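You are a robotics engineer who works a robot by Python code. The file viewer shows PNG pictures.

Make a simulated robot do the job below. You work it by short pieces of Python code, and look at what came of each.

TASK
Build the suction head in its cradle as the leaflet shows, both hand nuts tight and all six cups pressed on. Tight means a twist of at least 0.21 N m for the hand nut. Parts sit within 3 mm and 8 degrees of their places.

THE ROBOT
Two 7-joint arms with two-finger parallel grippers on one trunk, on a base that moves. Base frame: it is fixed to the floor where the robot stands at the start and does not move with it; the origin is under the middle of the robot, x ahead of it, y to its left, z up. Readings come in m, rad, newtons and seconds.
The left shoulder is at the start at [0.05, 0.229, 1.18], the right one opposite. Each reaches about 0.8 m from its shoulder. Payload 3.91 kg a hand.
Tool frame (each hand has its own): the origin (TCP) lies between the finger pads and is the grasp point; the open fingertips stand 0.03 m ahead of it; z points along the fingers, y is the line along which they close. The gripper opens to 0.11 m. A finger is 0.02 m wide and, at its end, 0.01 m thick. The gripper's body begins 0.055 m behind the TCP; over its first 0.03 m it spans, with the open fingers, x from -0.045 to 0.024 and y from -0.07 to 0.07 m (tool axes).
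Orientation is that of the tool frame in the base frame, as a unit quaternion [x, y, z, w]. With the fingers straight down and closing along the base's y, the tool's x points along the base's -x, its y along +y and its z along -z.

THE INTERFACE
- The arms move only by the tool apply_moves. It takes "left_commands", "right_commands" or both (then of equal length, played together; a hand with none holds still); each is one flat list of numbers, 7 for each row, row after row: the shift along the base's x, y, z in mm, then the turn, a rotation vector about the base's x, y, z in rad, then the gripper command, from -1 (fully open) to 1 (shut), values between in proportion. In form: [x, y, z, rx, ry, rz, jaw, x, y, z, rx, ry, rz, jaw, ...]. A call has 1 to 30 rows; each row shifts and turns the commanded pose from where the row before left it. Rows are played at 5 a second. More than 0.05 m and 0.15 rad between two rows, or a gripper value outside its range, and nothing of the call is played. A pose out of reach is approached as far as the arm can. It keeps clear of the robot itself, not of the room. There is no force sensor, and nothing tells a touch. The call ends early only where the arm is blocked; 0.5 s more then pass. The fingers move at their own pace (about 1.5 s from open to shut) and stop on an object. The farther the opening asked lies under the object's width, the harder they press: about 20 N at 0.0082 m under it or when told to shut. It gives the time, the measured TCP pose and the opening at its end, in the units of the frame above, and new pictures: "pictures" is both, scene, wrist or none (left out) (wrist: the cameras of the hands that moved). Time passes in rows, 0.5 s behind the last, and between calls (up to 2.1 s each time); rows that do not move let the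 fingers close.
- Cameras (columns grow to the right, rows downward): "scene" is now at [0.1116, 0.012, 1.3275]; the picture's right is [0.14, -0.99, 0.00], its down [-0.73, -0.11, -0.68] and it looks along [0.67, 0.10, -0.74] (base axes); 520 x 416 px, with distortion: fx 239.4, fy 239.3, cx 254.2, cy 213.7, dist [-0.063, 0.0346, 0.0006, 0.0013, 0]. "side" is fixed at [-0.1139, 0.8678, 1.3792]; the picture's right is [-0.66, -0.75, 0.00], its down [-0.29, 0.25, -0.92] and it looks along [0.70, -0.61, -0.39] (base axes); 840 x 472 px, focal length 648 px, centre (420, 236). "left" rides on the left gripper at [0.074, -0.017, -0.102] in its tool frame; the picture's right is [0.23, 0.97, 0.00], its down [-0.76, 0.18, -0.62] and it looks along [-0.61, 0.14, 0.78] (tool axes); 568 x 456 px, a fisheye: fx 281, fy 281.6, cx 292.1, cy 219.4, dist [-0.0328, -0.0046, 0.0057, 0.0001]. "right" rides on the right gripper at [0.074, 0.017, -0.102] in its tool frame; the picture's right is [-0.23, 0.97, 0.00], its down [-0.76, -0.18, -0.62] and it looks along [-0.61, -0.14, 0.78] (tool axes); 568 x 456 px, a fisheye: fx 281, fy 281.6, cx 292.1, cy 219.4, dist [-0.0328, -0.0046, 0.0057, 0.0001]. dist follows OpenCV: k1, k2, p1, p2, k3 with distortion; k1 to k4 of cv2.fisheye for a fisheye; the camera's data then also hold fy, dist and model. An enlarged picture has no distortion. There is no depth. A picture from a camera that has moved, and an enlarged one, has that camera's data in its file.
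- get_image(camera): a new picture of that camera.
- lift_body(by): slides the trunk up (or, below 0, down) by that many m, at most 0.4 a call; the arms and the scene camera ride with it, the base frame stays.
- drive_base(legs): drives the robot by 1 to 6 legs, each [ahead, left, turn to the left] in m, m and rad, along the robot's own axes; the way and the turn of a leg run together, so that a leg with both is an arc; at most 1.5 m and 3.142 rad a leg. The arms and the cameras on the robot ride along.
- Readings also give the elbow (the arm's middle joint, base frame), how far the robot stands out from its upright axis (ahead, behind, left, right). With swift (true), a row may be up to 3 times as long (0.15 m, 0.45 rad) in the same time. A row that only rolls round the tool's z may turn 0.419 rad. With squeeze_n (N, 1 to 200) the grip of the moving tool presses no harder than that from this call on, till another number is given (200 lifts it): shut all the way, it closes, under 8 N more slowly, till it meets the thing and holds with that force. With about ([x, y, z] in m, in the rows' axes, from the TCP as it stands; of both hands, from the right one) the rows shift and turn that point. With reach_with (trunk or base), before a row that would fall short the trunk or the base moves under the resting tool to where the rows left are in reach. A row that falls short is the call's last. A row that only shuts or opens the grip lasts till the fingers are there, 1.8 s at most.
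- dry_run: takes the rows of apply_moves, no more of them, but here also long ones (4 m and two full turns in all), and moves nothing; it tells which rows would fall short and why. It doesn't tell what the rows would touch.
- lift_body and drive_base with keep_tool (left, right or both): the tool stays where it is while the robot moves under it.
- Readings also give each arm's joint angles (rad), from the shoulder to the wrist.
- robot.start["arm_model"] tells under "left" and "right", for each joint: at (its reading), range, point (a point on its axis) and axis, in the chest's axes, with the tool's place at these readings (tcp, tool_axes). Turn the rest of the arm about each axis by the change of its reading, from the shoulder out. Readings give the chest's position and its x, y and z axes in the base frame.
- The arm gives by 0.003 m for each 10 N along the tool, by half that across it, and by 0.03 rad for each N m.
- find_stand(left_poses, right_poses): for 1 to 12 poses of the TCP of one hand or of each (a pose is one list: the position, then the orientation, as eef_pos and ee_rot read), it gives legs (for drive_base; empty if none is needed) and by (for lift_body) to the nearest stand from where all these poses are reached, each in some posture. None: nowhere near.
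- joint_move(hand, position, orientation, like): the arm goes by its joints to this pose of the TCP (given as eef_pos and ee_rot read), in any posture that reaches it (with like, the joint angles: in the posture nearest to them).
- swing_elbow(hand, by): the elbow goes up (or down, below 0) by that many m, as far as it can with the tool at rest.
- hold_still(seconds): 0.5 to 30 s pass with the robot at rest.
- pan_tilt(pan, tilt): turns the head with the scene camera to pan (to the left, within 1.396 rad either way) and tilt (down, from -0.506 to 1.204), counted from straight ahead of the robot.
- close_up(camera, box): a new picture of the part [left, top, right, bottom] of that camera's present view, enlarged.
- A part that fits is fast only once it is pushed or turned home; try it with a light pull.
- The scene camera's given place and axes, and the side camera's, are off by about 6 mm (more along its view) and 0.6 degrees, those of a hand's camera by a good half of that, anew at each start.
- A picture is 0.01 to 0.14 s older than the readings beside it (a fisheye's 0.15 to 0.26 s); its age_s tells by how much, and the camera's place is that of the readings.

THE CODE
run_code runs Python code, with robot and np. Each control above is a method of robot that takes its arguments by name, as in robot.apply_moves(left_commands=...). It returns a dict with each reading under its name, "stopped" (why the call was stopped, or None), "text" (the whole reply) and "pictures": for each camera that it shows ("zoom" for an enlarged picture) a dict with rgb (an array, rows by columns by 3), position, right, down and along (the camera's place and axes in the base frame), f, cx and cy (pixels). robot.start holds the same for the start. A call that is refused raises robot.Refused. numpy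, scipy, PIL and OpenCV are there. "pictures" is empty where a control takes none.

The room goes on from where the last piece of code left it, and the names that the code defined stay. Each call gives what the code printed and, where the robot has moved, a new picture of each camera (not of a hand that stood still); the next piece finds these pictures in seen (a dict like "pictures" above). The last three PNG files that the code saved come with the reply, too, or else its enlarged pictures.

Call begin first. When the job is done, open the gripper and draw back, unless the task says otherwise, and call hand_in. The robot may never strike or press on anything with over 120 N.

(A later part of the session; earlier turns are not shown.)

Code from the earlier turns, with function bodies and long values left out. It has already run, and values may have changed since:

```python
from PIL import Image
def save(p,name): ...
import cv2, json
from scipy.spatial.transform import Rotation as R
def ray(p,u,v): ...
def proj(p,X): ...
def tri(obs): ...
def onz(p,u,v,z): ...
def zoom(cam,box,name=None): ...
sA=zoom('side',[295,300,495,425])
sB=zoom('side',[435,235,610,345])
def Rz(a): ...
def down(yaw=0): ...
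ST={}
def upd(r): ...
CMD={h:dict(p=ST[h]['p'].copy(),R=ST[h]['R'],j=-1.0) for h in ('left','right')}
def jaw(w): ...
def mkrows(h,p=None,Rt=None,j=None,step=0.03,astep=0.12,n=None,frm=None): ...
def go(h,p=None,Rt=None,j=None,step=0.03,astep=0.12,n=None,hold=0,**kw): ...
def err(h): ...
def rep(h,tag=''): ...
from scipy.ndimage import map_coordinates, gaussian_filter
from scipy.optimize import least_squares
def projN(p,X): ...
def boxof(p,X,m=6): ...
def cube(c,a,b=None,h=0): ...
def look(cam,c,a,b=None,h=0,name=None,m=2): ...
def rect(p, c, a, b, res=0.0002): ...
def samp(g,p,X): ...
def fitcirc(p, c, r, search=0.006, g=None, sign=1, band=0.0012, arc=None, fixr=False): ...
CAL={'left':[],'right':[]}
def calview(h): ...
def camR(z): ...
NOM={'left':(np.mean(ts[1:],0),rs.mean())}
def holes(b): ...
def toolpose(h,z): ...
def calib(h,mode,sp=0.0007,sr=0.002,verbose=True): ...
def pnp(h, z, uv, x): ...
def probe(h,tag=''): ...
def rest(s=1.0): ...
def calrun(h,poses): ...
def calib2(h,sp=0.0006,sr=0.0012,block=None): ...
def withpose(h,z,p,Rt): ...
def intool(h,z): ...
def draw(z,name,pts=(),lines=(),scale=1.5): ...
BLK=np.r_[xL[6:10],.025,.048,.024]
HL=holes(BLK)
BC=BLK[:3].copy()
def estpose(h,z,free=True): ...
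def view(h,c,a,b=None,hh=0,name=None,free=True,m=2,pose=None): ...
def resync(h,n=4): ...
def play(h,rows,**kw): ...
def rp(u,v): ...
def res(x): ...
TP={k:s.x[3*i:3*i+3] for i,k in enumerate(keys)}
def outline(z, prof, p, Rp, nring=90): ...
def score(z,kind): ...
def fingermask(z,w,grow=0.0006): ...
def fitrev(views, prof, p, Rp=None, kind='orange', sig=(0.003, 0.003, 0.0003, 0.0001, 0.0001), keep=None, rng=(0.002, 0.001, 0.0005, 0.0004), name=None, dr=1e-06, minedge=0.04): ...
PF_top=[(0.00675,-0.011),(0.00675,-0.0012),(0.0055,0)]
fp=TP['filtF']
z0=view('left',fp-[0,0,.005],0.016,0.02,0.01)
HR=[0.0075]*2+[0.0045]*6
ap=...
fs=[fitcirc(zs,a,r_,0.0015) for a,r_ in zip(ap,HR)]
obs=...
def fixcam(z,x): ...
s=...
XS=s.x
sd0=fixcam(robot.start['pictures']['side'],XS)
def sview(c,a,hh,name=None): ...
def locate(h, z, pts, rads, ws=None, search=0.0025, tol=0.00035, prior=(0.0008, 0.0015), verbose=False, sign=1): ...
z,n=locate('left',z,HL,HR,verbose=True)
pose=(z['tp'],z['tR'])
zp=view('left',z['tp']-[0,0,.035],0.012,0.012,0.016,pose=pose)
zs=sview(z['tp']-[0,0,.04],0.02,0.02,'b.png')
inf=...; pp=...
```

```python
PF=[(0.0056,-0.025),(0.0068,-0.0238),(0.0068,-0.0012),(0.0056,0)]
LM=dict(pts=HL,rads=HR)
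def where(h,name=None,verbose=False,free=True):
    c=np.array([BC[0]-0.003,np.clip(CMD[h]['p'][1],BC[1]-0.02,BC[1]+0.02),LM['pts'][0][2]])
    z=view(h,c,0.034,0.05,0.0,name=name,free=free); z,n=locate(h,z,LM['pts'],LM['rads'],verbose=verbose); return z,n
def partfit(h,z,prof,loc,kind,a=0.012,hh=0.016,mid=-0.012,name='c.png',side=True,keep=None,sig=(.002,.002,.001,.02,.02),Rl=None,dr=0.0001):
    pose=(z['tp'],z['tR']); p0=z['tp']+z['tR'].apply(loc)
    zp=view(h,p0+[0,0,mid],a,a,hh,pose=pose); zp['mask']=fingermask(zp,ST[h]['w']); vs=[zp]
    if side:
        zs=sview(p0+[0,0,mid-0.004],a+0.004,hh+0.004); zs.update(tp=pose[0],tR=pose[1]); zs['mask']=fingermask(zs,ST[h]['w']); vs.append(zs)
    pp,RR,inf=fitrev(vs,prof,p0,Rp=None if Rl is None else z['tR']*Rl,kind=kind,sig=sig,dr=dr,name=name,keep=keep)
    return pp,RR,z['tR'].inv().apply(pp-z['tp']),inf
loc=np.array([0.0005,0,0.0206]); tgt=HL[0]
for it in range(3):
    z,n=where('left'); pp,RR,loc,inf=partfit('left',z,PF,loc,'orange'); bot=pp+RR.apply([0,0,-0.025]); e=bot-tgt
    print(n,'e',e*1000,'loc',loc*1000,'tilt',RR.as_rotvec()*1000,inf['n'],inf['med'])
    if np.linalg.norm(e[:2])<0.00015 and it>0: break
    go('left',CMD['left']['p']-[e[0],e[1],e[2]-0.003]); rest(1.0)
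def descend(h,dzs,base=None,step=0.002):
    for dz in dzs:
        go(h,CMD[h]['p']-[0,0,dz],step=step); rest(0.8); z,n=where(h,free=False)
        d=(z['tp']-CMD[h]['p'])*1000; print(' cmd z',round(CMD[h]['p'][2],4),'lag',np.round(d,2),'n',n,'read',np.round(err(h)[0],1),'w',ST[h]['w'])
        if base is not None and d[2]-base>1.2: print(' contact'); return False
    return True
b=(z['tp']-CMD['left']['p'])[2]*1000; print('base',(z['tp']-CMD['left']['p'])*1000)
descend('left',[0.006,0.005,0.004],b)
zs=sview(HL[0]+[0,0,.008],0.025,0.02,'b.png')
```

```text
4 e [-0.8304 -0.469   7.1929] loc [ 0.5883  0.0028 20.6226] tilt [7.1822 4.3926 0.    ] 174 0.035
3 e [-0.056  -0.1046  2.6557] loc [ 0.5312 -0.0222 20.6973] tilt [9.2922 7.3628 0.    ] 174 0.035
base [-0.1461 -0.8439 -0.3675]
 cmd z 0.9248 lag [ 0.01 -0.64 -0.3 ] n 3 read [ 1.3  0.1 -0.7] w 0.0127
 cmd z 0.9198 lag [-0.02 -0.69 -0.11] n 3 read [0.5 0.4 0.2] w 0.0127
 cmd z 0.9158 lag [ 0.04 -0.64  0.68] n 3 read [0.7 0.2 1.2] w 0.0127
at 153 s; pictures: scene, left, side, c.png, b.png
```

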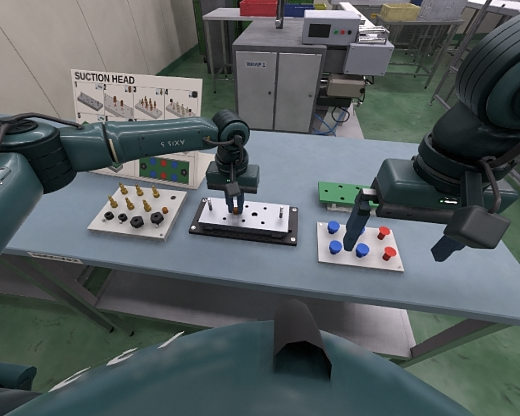

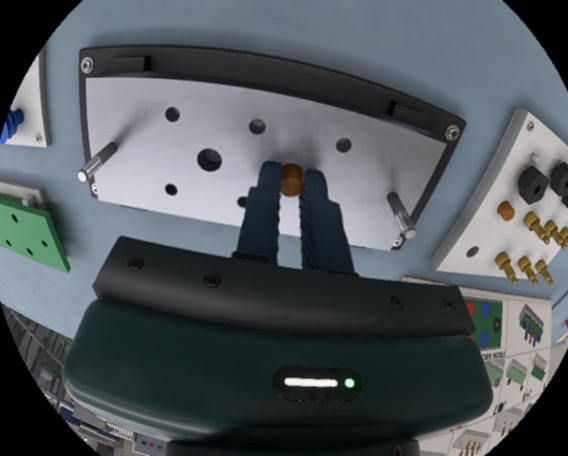

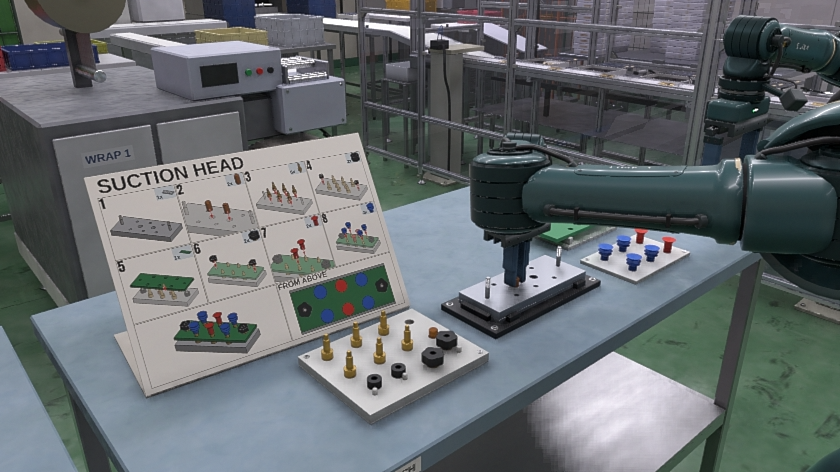

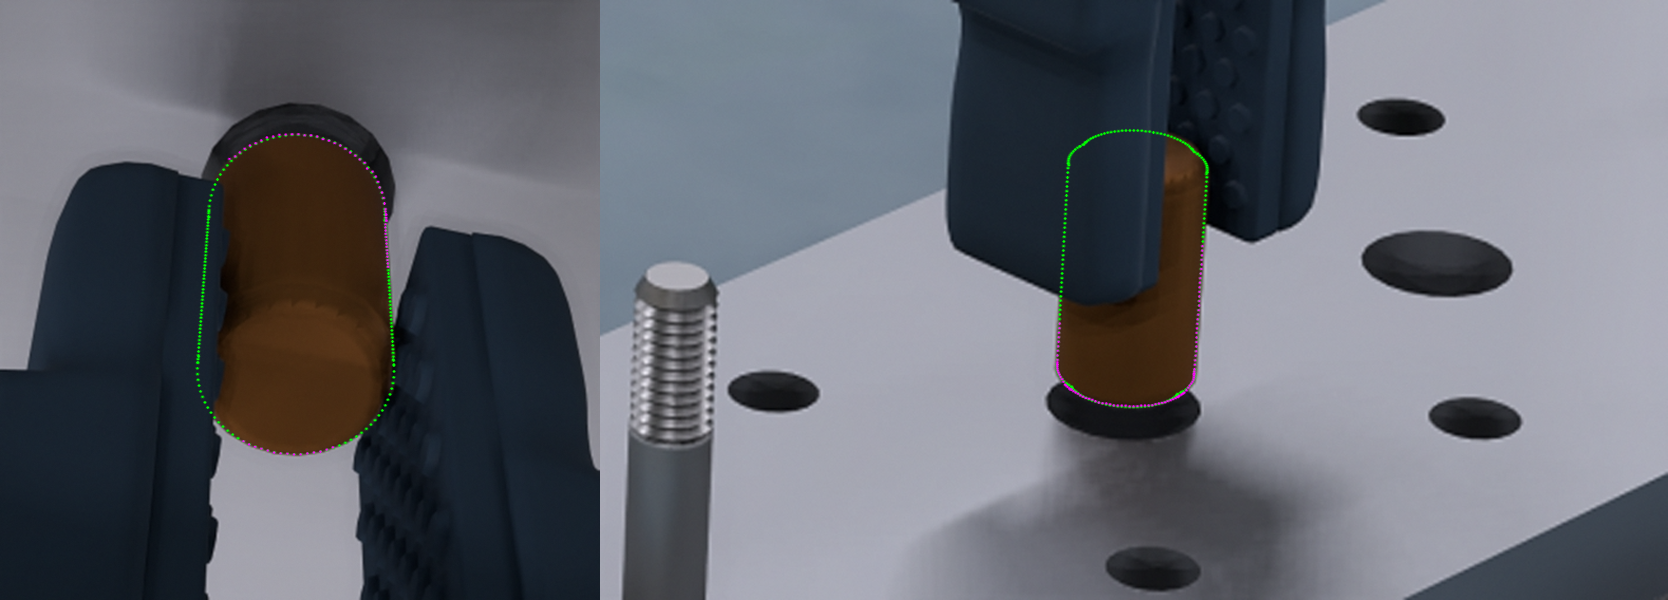

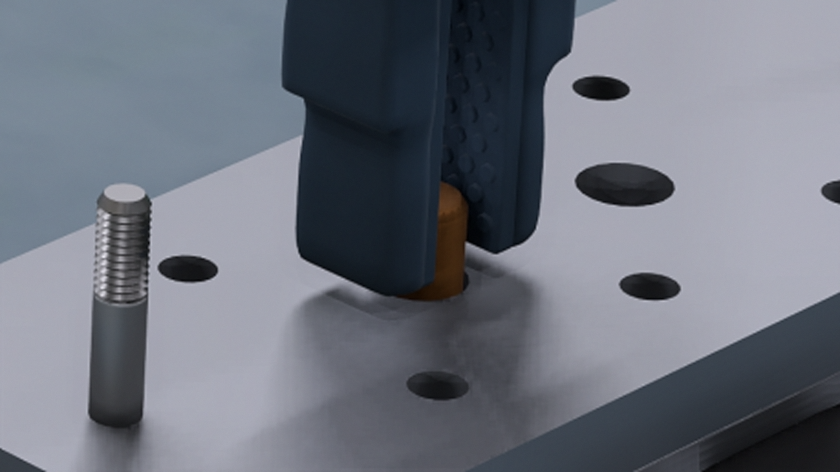

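```python
v=CAL['left'][0]; zc=withpose('left',v['z'],*toolpose('left',v['z'])); zc,n=locate('left',zc,HL,HR,verbose=True)
th=np.linspace(0,2*np.pi,60); U=np.stack([np.cos(th),np.sin(th),0*th],1)
g=gaussian_filter(zc['rgb'].astype(float).mean(-1),0.7)
for i in (0,1,5,6,7):
    a=np.linspace(-0.6,0.6,21); Ua=np.stack([np.cos(a),np.sin(a),0*a],1); ds=np.arange(0.006,0.02,0.0001)
    sc_=[(samp(g,zc,HL[i]-[0,0,d]+Ua*(HR[i]-.0003))-samp(g,zc,HL[i]-[0,0,d]+Ua*(HR[i]+.0003))).mean() for d in ds]
    print(i,'depth',ds[np.argmax(sc_)],max(sc_))
descend('left',[0.0015,0.0015])
z,n=where('left',free=False); pp,RR,loc2,inf=partfit('left',z,PF,loc,'orange',keep=lambda P:P[:,2]>-0.012); print(pp-BC,loc2*1000,inf)
```

```text
[ 0.03 -0.05  0.  ] 7.55 0.039
    [0.02 0.01 0.  ] 7.56 0.003
    [ 0.03 -0.07  0.  ] 4.44 0.037
    [0.01 0.04 0.  ] 4.44 0.037
    [ 0.09 -0.05  0.  ] 4.5 0.003
    [ 0.08 -0.01  0.  ] 4.51 0.005
    [0.07 0.07 0.  ] 4.5 0.006
locate n 7 d [-0.14 -0.01  0.25 -0.12 -0.    0.21] res 0.32
0 depth 0.013500000000000019 24.233336669481204
1 depth 0.01340000000000002 33.13758931925331
5 depth 0.01360000000000002 9.920134449206465
6 depth 0.01360000000000002 37.57141806945533
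7 depth 0.013500000000000019 37.7542163350317
 cmd z 0.9143 lag [ 0.02 -0.68  0.11] n 3 read [ 0.  -0.6 -0. ] w 0.0127
 cmd z 0.9128 lag [-0.03 -0.64  1.06] n 3 read [ 0.  -0.5  0.9] w 0.0127
[0.0001 0.0238 0.0114] [ 0.7423 -0.0845 20.4142] {'x': array([-0.21, -0.06,  0.28, -0.97,  1.14,  0.01]), 'n': 21, 'med': 0.017}
at 156 s; pictures: scene, side, c.png
```

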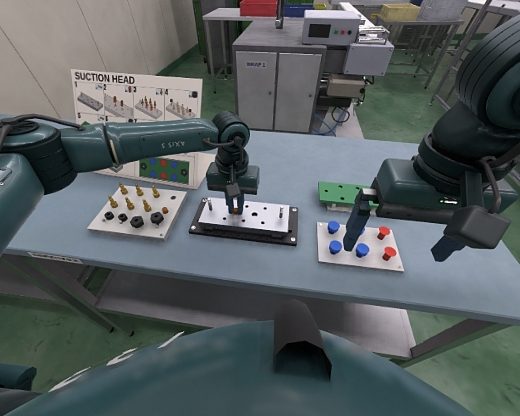

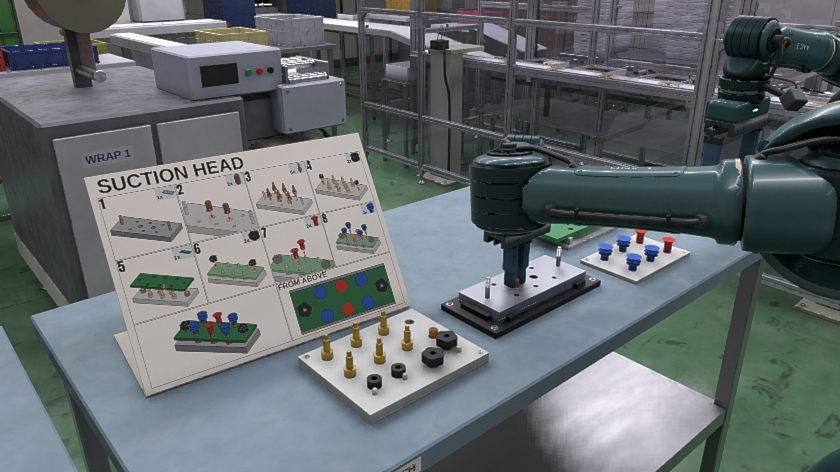

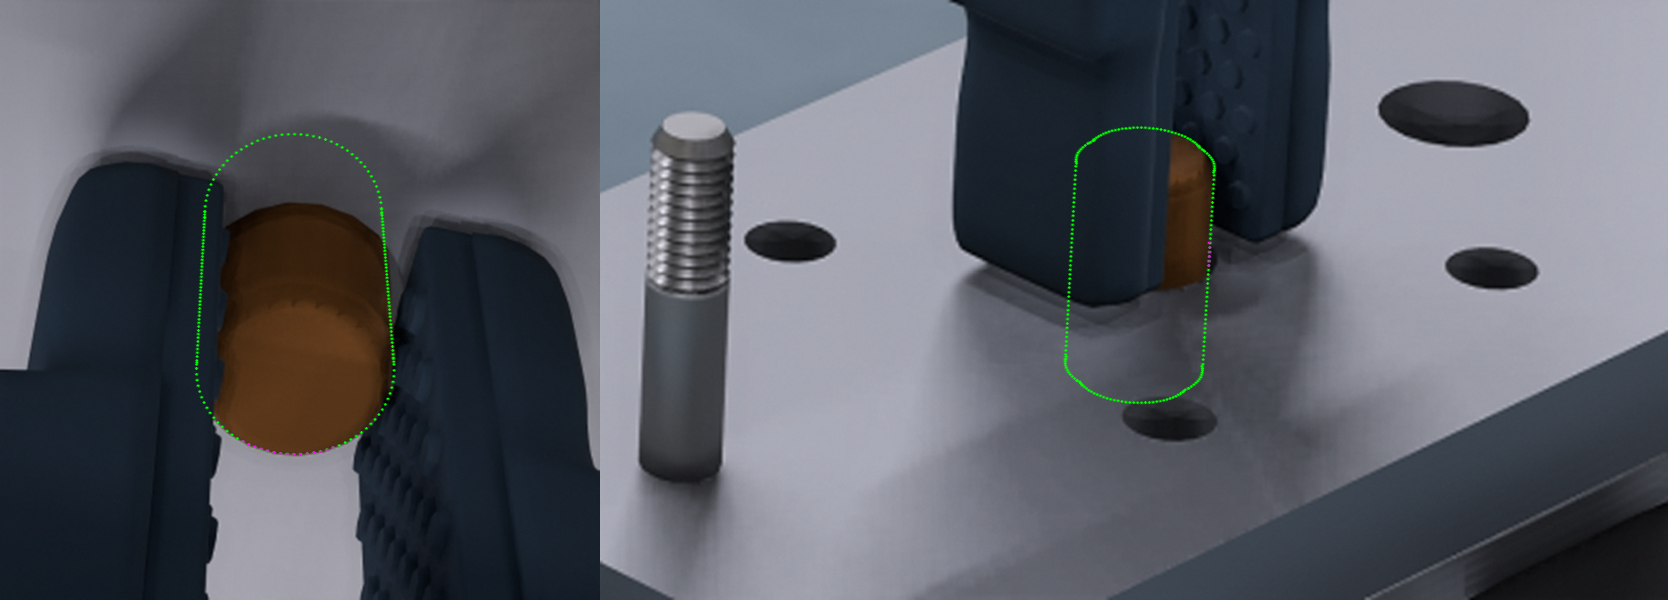

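```python
def release(h,w=0.03,up=0.06,back=0.0008):
    if back: go(h,CMD[h]['p']+[0,0,back])
    go(h,j=jaw(w)); rest(0.6); go(h,CMD[h]['p']+[0,0,0.02],step=0.007); go(h,CMD[h]['p']+[0,0,up-0.02],step=0.02)
def pick(h,top,prof,kind,zoff,w=0.03,yaw=0,keep=None,a=0.014,hh=0.008,mid=-0.005,pre=0.025,lift=0.06,zt=0.975,j=1.0):
    top=np.array(top,float)
    go(h,[CMD[h]['p'][0],CMD[h]['p'][1],max(zt,CMD[h]['p'][2])]); go(h,[top[0],top[1],zt],down(yaw),j=jaw(w)); go(h,[top[0],top[1],top[2]+zoff+pre],step=0.015); rest(1.0)
    z=view(h,top+[0,0,mid],a,a,hh); z['mask']=fingermask(z,ST[h]['w'])
    pp,RR,inf=fitrev([z],prof,top,kind=kind,name='a.png',dr=0.0003,keep=keep); d=pp-z['tp']; print('pre',np.round(d*1000,2),inf)
    assert np.linalg.norm(d[:2])<0.004 and inf['n']>25
    go(h,[CMD[h]['p'][0]+d[0],CMD[h]['p'][1]+d[1],top[2]+zoff],step=0.008); rest(0.6)
    go(h,j=j); rest(0.8); print('width',ST[h]['w'])
    go(h,CMD[h]['p']+[0,0,0.02],step=0.005); go(h,CMD[h]['p']+[0,0,lift-0.02],step=0.02); print('width',ST[h]['w'])
def align(h,tgt,prof,loc,kind,tip,gap=0.003,its=4,**kw):
    for it in range(its):
        z,n=where(h); pp,RR,loc,inf=partfit(h,z,prof,loc,kind,**kw); bot=pp+RR.apply([0,0,tip]); e=bot-tgt
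        print(n,'e',np.round(e*1000,2),'loc',np.round(loc*1000,2),'tilt',np.round(RR.as_rotvec()*1000,1),inf['n'],inf['med'])
        assert n>=2 and inf['n']>40 and np.linalg.norm(e[:2])<0.005
        if np.linalg.norm(e[:2])<0.00018 and it>0: break
        if it<its-1: go(h,CMD[h]['p']-[e[0],e[1],e[2]-gap]); rest(1.0)
    return z,e,loc,RR
release('left')
pick('left',TP['filtN'],PF_top,'orange',0.0213,keep=lambda P:P[:,2]>-0.008)
go('left',[HL[1][0],HL[1][1],0.975]); go('left',[HL[1][0],HL[1][1],0.936],step=0.015); rest(1.2)
z,e,loc,RR=align('left',HL[1],PF,np.array([0.0005,0,0.0206]),'orange',-0.025)
```

```text
pre [  0.46   0.58 -46.52] {'x': array([ 0.27, -0.06,  0.01,  0.  , -0.  ,  0.17]), 'n': 76, 'med': 0.038}
width 0.0127
width 0.0127
5 e [ 0.02 -0.06  7.35] loc [-0.44  0.05 21.15] tilt [0.6 1.2 0. ] 174 0.033
4 e [-0.02  0.04  2.75] loc [-0.51  0.03 21.18] tilt [2.6 5.4 0. ] 174 0.031
at 176 s; pictures: scene, left, side, a.png, c.png
```

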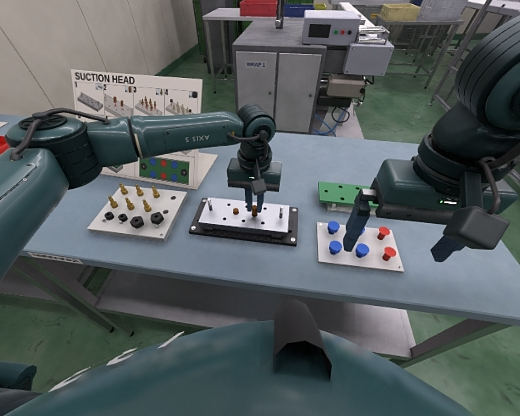

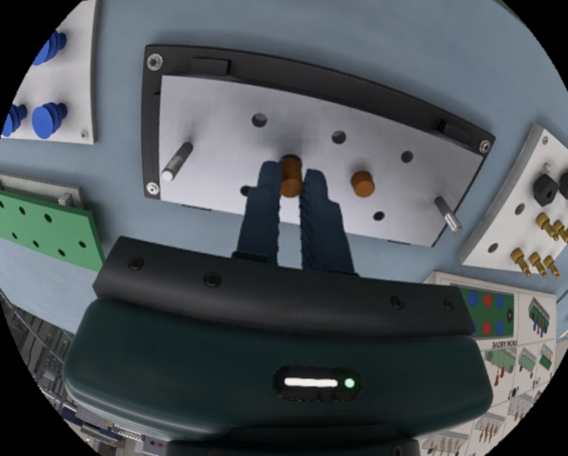

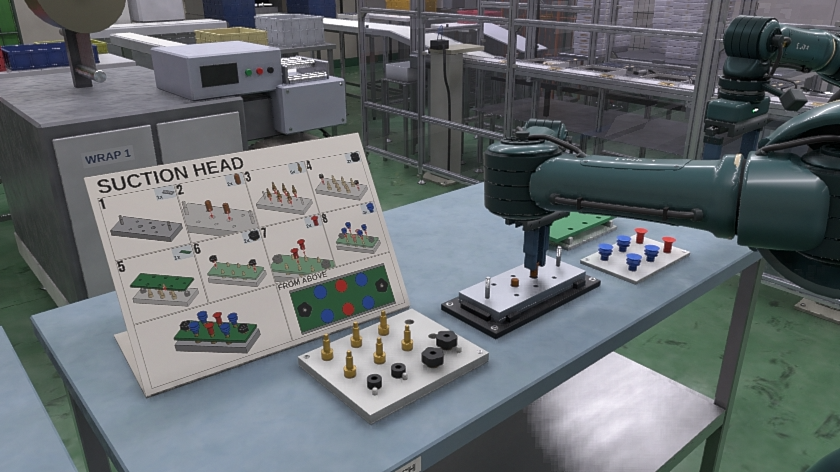

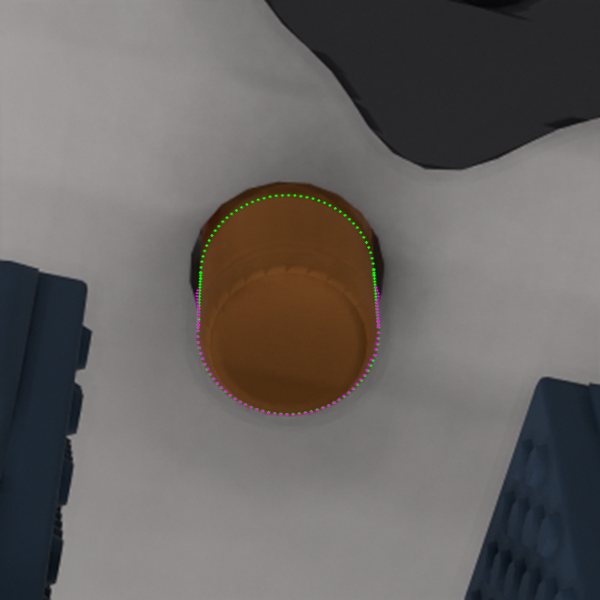

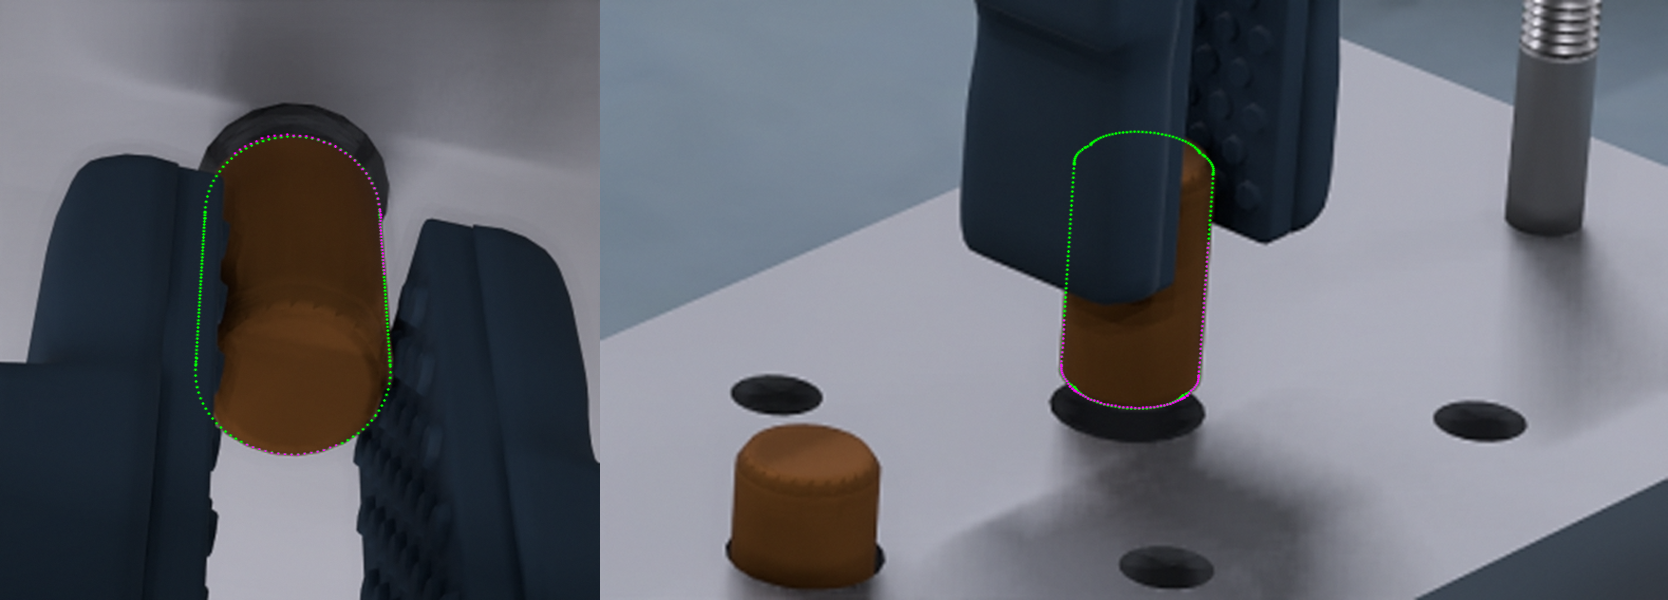

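```python
b=(z['tp']-CMD['left']['p'])[2]*1000; print('base',b)
ok=descend('left',[0.007,0.006],b); assert ok
descend('left',[0.0033,0.0015])
z,n=where('left',free=False); pp,RR,loc2,inf=partfit('left',z,PF,loc,'orange',keep=lambda P:P[:,2]>-0.012); print((pp-HL[1])*1000,loc2*1000,inf)
release('left')
BV=[]
LM=dict(pts=HL[2:],rads=HR[2:])
for p,yaw in [([0.515,0.094,0.99],0),([0.53,0.094,1.0],1.57),([0.515,0.094,0.99],3.14),([0.515,0.094,1.0],0)]:
    go('left',p,down(yaw),j=-1); rest(1.2); z,n=where('left'); pose=(z['tp'],z['tR']); print(n)
    BV.append([view('left',BC,0.062,0.125,pose=pose)]+[view('left',BC+[0,s*0.09,0.018],0.008,0.008,0.022,pose=pose) for s in(1,-1)])
Image.fromarray(rect(BV[0][0],BC,0.07,0.13,0.00025)).save('a.png'); Image.fromarray(rect(BV[2][0],BC,0.07,0.13,0.00025)).save('b.png')
Image.fromarray(np.concatenate([np.concatenate([cv2.resize(BV[i][j]['rgb'],(400,400)) for i in range(3)],1) for j in(1,2)],0)).save('c.png')
```

```text
base -0.63410265122954
 cmd z 0.9246 lag [-0.33 -0.8  -1.19] n 4 read [-1.1 -0.3 -2. ] w 0.0127
 cmd z 0.9186 lag [-0.18 -0.59 -1.48] n 4 read [-0.5 -0.1 -1.3] w 0.0127
 cmd z 0.9153 lag [-0.12 -0.58 -0.69] n 4 read [ 0.5 -0.9 -1.2] w 0.0127
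 cmd z 0.9138 lag [-0.05 -0.62  0.34] n 4 read [-0.7 -0.2 -0. ] w 0.0127
[ 0.2823 -0.5107 11.0773] [-0.3465 -0.0256 21.0051] {'x': array([-0.16, -0.06,  0.18, -0.9 ,  1.14,  0.01]), 'n': 22, 'med': 0.015}
6
6
6
6
at 204 s; pictures: scene, left, side, a.png, b.png, c.png
```

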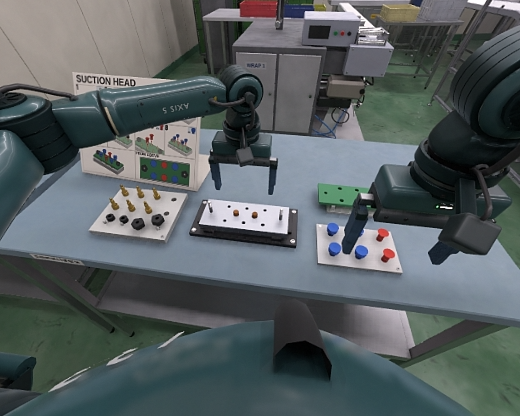

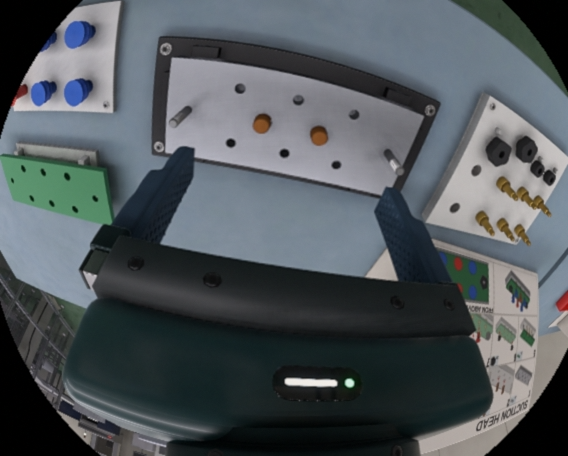

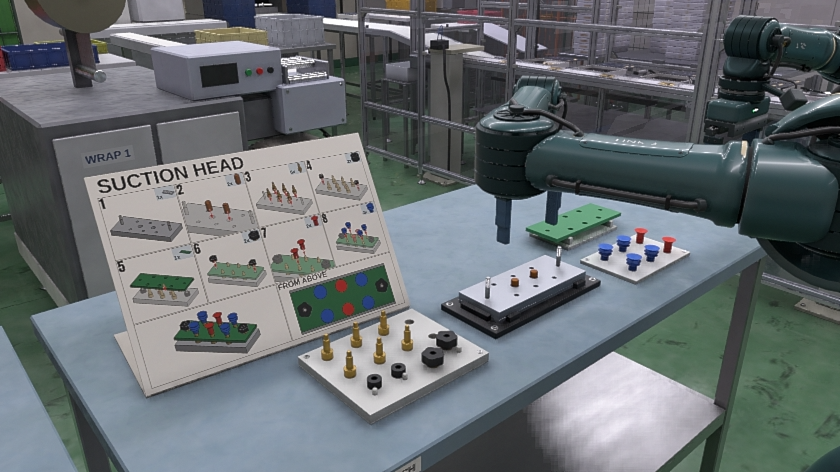

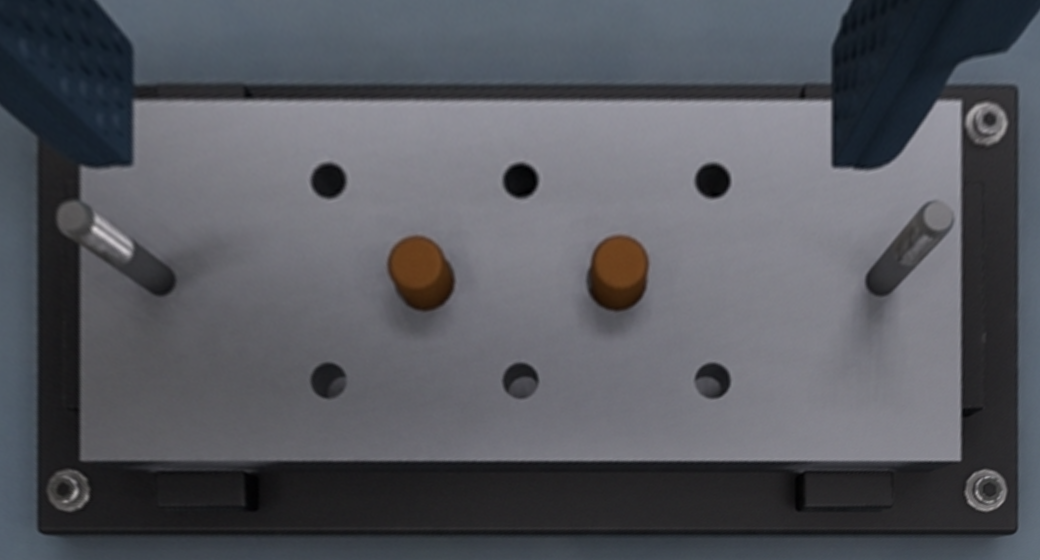

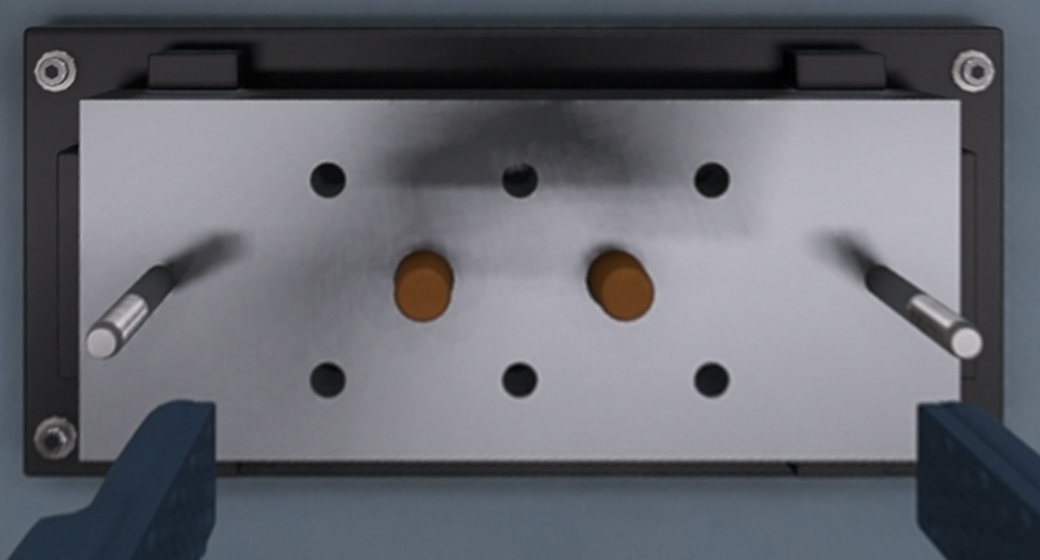

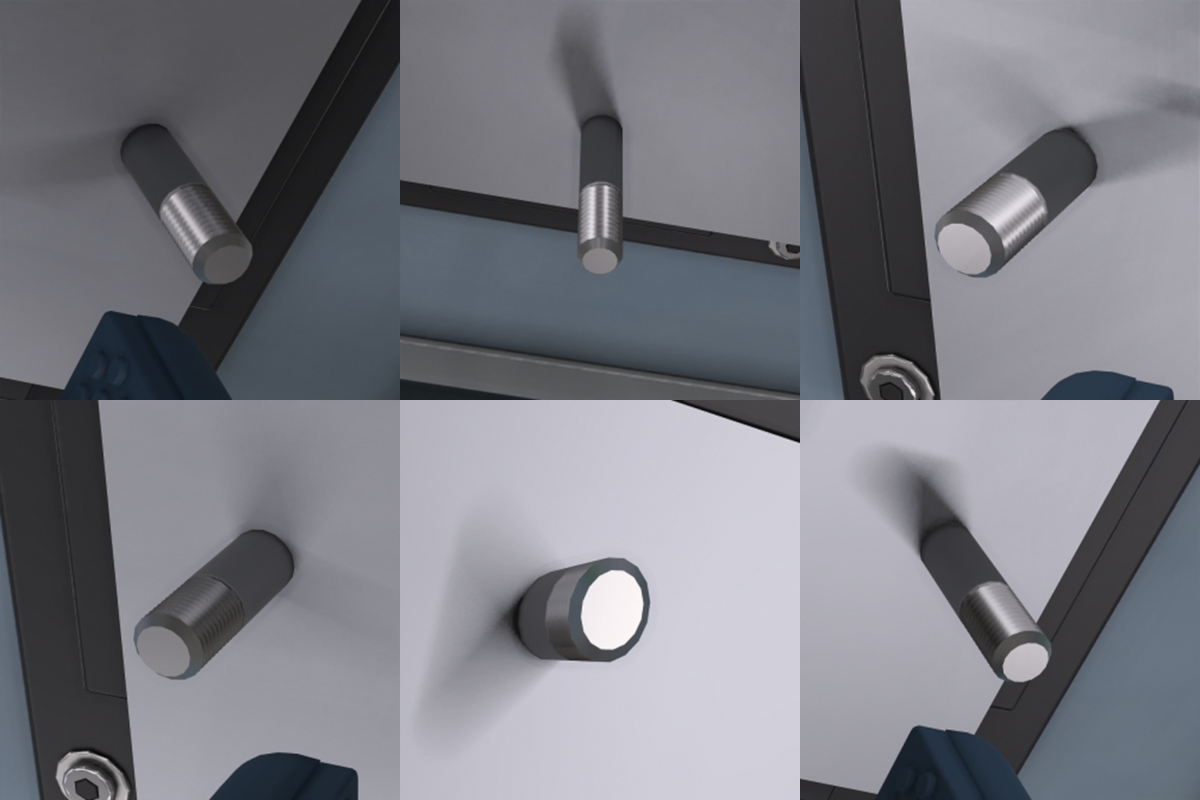

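```python
sc_=568/400
for j,uvs in ((1,[(223,264),(200,261),(164,249)]),(2,[(163,251),(212,209),(225,262)])):
    X,e=tri([(BV[i][j],(u+.5)*sc_-.5,(v+.5)*sc_-.5) for i,(u,v) in enumerate(uvs)]); print((X-BC)*1000,e)
go('left',[0.50,0.36,1.0],down(0),j=jaw(0.03))
HO=HL-BC
def calview(h):
    z=look(h,BC,0.04,0.065); z['rgb']=z['rgb']
    fs=[fitcirc(z,BC+o,r_,0.010) for o,r_ in zip(HO[2:],HR[2:])]
    uv=np.array([projN(z,f[0]) for f in fs])
    CAL[h].append(dict(z=z,uv=uv,p=ST[h]['p'].copy(),R=ST[h]['R'],cmdp=CMD[h]['p'].copy(),cmdR=CMD[h]['R']))
    print('  mean',np.mean([f[0] for f in fs],0),'r',np.round([f[1]*1000 for f in fs],2),'res',round(max(f[2] for f in fs)*1000,2),'q7',ST[h]['q'][6])
rest(0.5); CMD['right']=dict(p=ST['right']['p'].copy(),R=ST['right']['R'],j=-1.0)
r=go('right',[0.515,0.094,1.04],down(0)); print(r['text'])
CAL['right']=[]; rest(1.2); calview('right')
```

```text
[ 0.0132 89.7566 36.254 ] [np.float64(0.2), np.float64(0.1), np.float64(0.1)]
[ -0.0273 -90.0173  36.0533] [np.float64(0.0), np.float64(0.1), np.float64(0.0)]
t: 208.9
left_eef_pos: [0.4973, 0.3589, 0.9993]
left_ee_rot: [-0.001, 1.0, 0.001, -0.001]
left_gripper_width: 0.0297
left_joint angles: [1.536, 1.035, -1.503, 1.538, -1.592, 1.609, -2.637]
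left_elbow: [0.2241, 0.484, 1.1795]
right_eef_pos: [0.5139, 0.095, 1.0403]
right_ee_rot: [0.001, 1.0, -0.001, -0.001]
right_gripper_width: 0.11
right_joint angles: [1.649, -0.169, -1.531, 0.888, -1.525, 1.644, -2.08]
right_elbow: [0.3523, -0.1579, 1.2093]
right joints allow a turn about the tool's z of: [5.061, -0.873]
trunk travel left (down, up): [-0.4, 0.103]
robot x, y, heading: [0.0026, 0.0007, 0.001]
stands out: [0.561, 0.295, 0.547, 0.295]
chest position: [-0.0002, -0.0015, 1.1836]
chest axes: [[1.0, 0.0, 0.0], [0.0, 1.0, 0.0002], [0.0, -0.0002, 1.0]]
head pan, tilt: [0.143, 0.829]
  mean [0.5126 0.0931 0.8821] r [4.59 4.58 4.58 4.61 4.61 4.6 ] res 0.04 q7 -2.077
at 210 s; pictures: scene, right, left, side, 423_zoom.png
```

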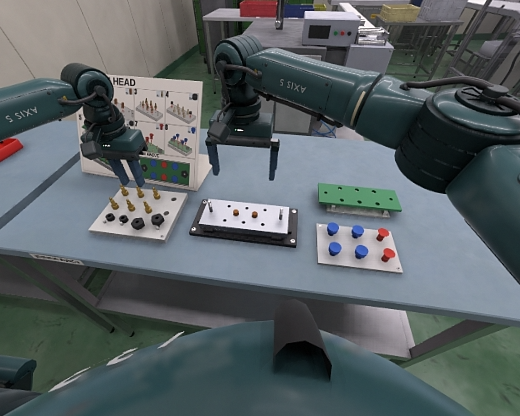

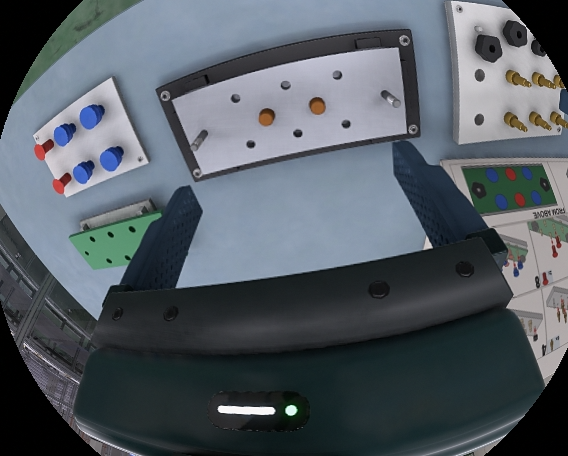

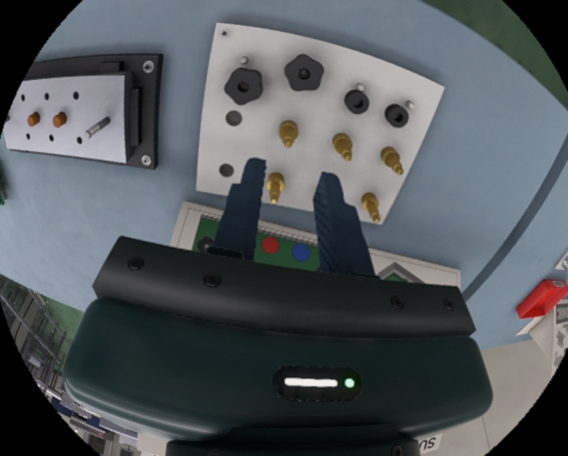

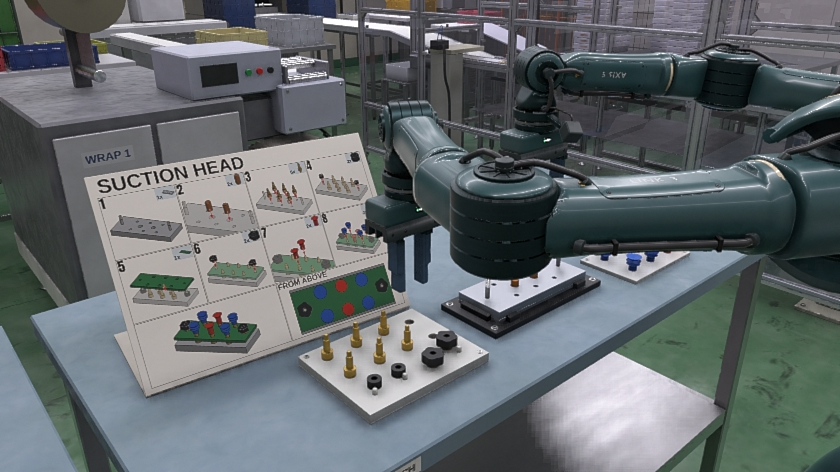

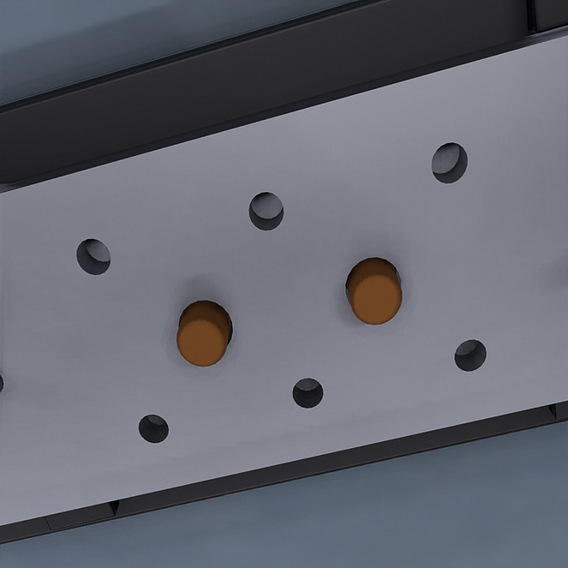

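```python
go('left',[0.49,0.43,1.02])
def dry(h,p,Rt):
    rows=mkrows(h,p,Rt,step=0.045,astep=0.14); r=robot.dry_run(**{h+'_commands':[float(x) for row in rows[:30] for x in row]}); return r
def calrun(h,poses):
    for yaw,zz,off,side,tx,ty in poses:
        Rt=R.from_rotvec([tx,ty,0])*down(yaw)
        p=np.array([BC[0],BC[1],zz])+Rz(yaw).apply([off,side,0])+np.array([0,-tx*0.09,0])
        t=dry(h,p,Rt)['text']
        if 'short' in t and 'no row' not in t.lower(): print('skip',yaw,zz,t[:200]); continue
        go(h,p,Rt); rest(1.2); calview(h)
print(dry('right',[0.515,0.094,1.0],down(0))['text'])
print(dry('right',[0.615,0.194,1.0],down(0))['text'])
```

```text
every row is in reach
right hand would fall short: row 2, 3, 4 (row 2: joint 2 at its end (1 is at the shoulder); short by 0.033 m and 0.0 rad; no clear posture reaches the last pose from here; it does with the base 0.2 m ahead and 0.0 to the left; with reach_with the robot looks for a place from which the rows are in reach)
at 211 s; pictures: scene, left, side
```

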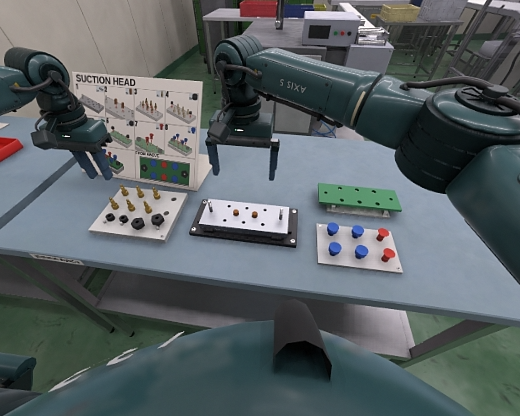

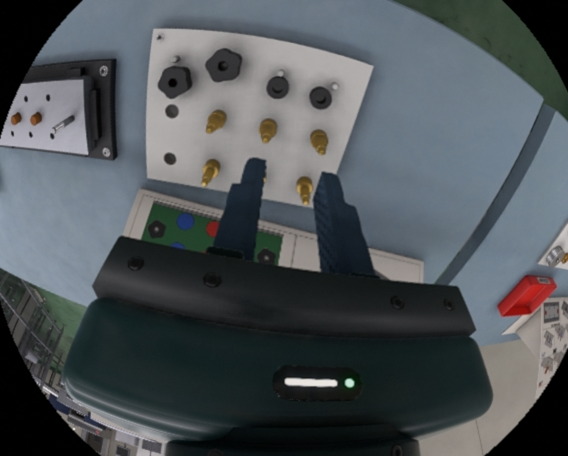

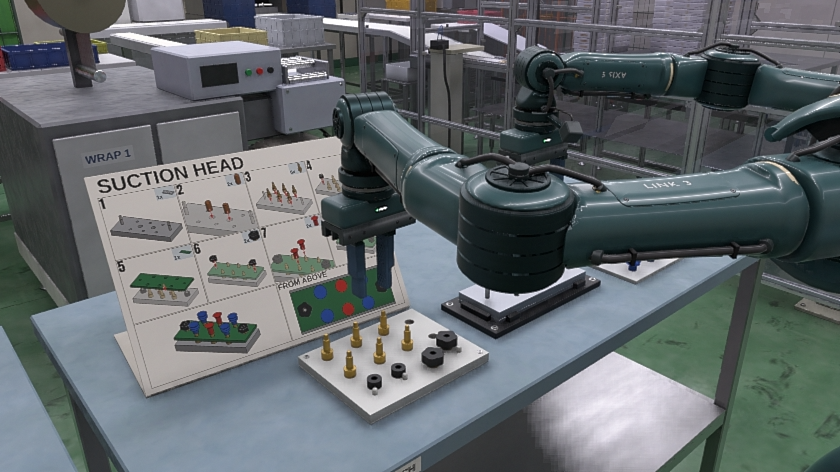

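```python
calrun('right',[(0,0.98,0.005,0,0,0),(0,1.0,0.02,-0.04,0,0),(0,1.07,-0.03,0.0,0,0),(0,1.0,0,0.03,0,0),(0.6,1.0,0.01,0,0,0),
 (0,1.0,0.0,0,0.45,0),(0,1.0,0.0,-0.02,-0.3,0),(0,1.0,0.01,-0.01,0,0.25),(0,1.01,-0.05,0,0,-0.4),(-0.8,1.0,0.01,0,0,0),(-1.57,1.01,0.0,0,0,0),(-1.57,0.98,0.01,0,0,0),(-1.57,1.0,0.01,0,0,-0.35),(-2.4,1.0,0.01,0,0,0),(-3.14,0.98,0.005,0,0,0),(-3.14,1.0,0.01,0,0.4,0),(-2.4,1.0,0.01,0,0,0),(-1.57,1.01,0.0,0,0,0),(-0.8,1.0,0.01,0,0,0),(0,0.98,0.005,0,0,0)])
h='right'
ts=[(v['R'].inv().apply(v['z']['position']-v['p'])) for v in CAL[h]]; rs=R.concatenate([v['R'].inv()*camR(v['z']) for v in CAL[h]])
NOM['right']=(np.mean(ts,0),rs.mean()); print(NOM['right'][0])
_holes=holes
holes=lambda b:_holes(b)[2:]
V=CAL[h]; n=len(V); t0,Rc0=NOM[h]; base=[toolpose(h,v['z']) for v in V]
def res(x):
    t=t0+x[:3]; Rc=Rc0*R.from_rotvec(x[3:6]); H=holes(np.r_[x[6:10],.025,.048,.024]); out=[]
    for i,v in enumerate(V):
        d=x[16+6*i:22+6*i]; p=base[i][0]+d[:3]; Rt=R.from_rotvec(d[3:])*base[i][1]
        c=(Rt*Rc).inv().apply(H-(p+Rt.apply(t))); z=v['z']
        uv=np.stack([z['cx']+z['f']*c[:,0]/c[:,2],z['cy']+z['f']*c[:,1]/c[:,2]],1)
        out+=list(((uv-v['uv'])/0.1).ravel())+list(d[:3]/0.0006)+list(d[3:]/0.0012)
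        out+=list((p-v['p'])/0.0006)+list((Rt*v['R'].inv()).as_rotvec()/0.0015)
        out+=list((p-v['cmdp']-x[10:13])/0.0005)+list(((Rt*v['cmdR'].inv()).as_rotvec()-x[13:16])/0.003)
    out+=list(x[:3]/0.008)+list(x[3:6]/0.008)
    return np.array(out)
s=least_squares(res,np.r_[np.zeros(6),BLK[:4],np.zeros(6),np.zeros(6*n)],x_scale=1e-3,loss='soft_l1',f_scale=3); xR=s.x; cov=np.linalg.inv(s.jac.T@s.jac)
holes=_holes
print('cost',s.cost,'mount',xR[:6]*1000,'block',xR[6:10]*1000,'vs',BLK[:4]*1000,'cmdoff',xR[10:16]*1000); print(np.sqrt(np.diag(cov))[:10]*1000)
Fr=s.fun[:-6].reshape(n,-1); print(np.round(np.sqrt((Fr[:,:12]**2).mean(1)),2))
Image.fromarray(np.zeros((8,8,3),np.uint8)).save('a.png')
```

```text
mean [0.5121 0.0945 0.8821] r [4.61 4.6  4.6  4.63 4.63 4.62] res 0.04 q7 -2.096
  mean [0.5125 0.0958 0.8821] r [4.6  4.6  4.59 4.61 4.61 4.61] res 0.04 q7 -2.129
  mean [0.5136 0.0948 0.8821] r [4.59 4.58 4.58 4.6  4.61 4.6 ] res 0.04 q7 -1.96
  mean [0.5133 0.0942 0.8821] r [4.6  4.59 4.59 4.62 4.61 4.6 ] res 0.04 q7 -2.117
  mean [0.5136 0.0948 0.8821] r [4.57 4.57 4.58 4.59 4.59 4.6 ] res 0.04 q7 -2.723
  mean [0.5118 0.0955 0.8821] r [4.57 4.58 4.59 4.6  4.6  4.6 ] res 0.04 q7 -2.094
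  mean [0.5131 0.0957 0.8821] r [4.57 4.57 4.56 4.6  4.6  4.59] res 0.04 q7 -2.196
  mean [0.514  0.0936 0.8821] r [4.61 4.6  4.59 4.61 4.62 4.61] res 0.04 q7 -2.353
  mean [0.5126 0.0942 0.8821] r [4.56 4.55 4.54 4.57 4.58 4.58] res 0.04 q7 -1.606
  mean [0.5136 0.0953 0.8821] r [4.62 4.6  4.59 4.63 4.61 4.6 ] res 0.04 q7 -1.267
  mean [0.5127 0.096  0.8821] r [4.61 4.6  4.59 4.62 4.6  4.59] res 0.04 q7 -0.475
  mean [0.5136 0.0963 0.8821] r [4.62 4.61 4.59 4.63 4.61 4.59] res 0.04 q7 -0.468
  mean [0.5128 0.0966 0.8821] r [4.6  4.59 4.56 4.6  4.59 4.58] res 0.04 q7 -0.202
  mean [0.5144 0.0969 0.8821] r [4.6  4.59 4.58 4.57 4.56 4.57] res 0.04 q7 0.372
  mean [0.5151 0.096  0.8821] r [4.6  4.6  4.6  4.58 4.58 4.59] res 0.04 q7 1.065
  mean [0.5153 0.0964 0.8821] r [4.61 4.62 4.62 4.6  4.6  4.6 ] res 0.04 q7 1.1
  mean [0.5131 0.0971 0.8821] r [4.6  4.6  4.58 4.58 4.57 4.57] res 0.04 q7 0.37
  mean [0.5127 0.0963 0.8821] r [4.63 4.62 4.59 4.63 4.61 4.6 ] res 0.04 q7 -0.485
  mean [0.5137 0.0951 0.8821] r [4.58 4.57 4.56 4.59 4.58 4.56] res 0.04 q7 -1.274
  mean [0.5132 0.0947 0.8821] r [4.58 4.57 4.57 4.61 4.6  4.6 ] res 0.04 q7 -2.086
[ 0.0743  0.0173 -0.1021]
cost 646.6076676078229 mount [-1.7234  0.9127  3.1772 -3.0831 -1.3299  3.3693] block [514.6497  94.8858 882.189   -1.3164] vs [515.1134  94.0564 882.0889  -0.3106] cmdoff [-0.7863 -1.1522  0.4697  0.9929 -7.9478 -0.858 ]
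[0.1163 0.1638 0.4453 0.3578 1.0242 1.2    0.1174 0.1131 0.4465 1.5264]
[0.19 0.29 0.4  0.21 0.3  0.31 0.38 0.23 0.23 0.22 0.3  0.24 0.3  0.39 0.28 0.26 0.17 0.18 0.29 0.28 0.2 ]
at 265 s; pictures: scene, right, side, a.png
```

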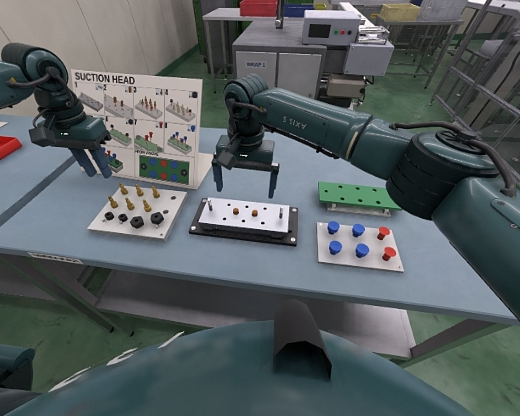

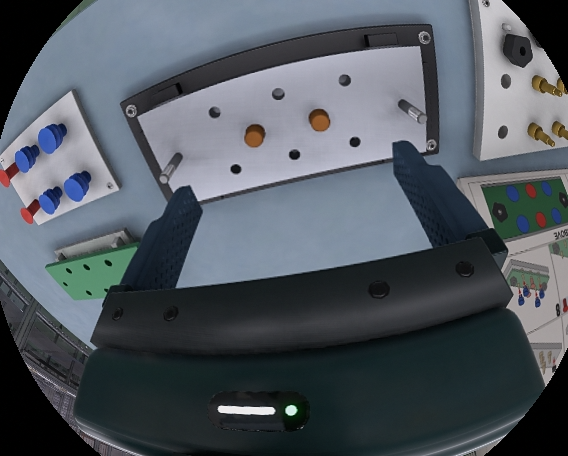

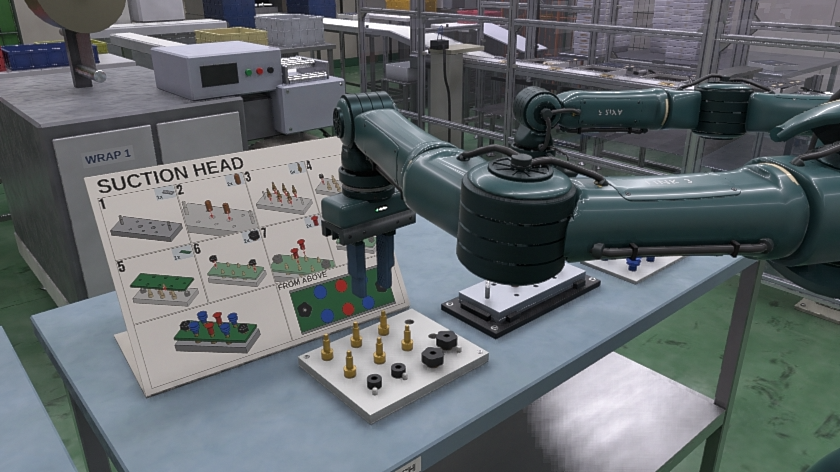

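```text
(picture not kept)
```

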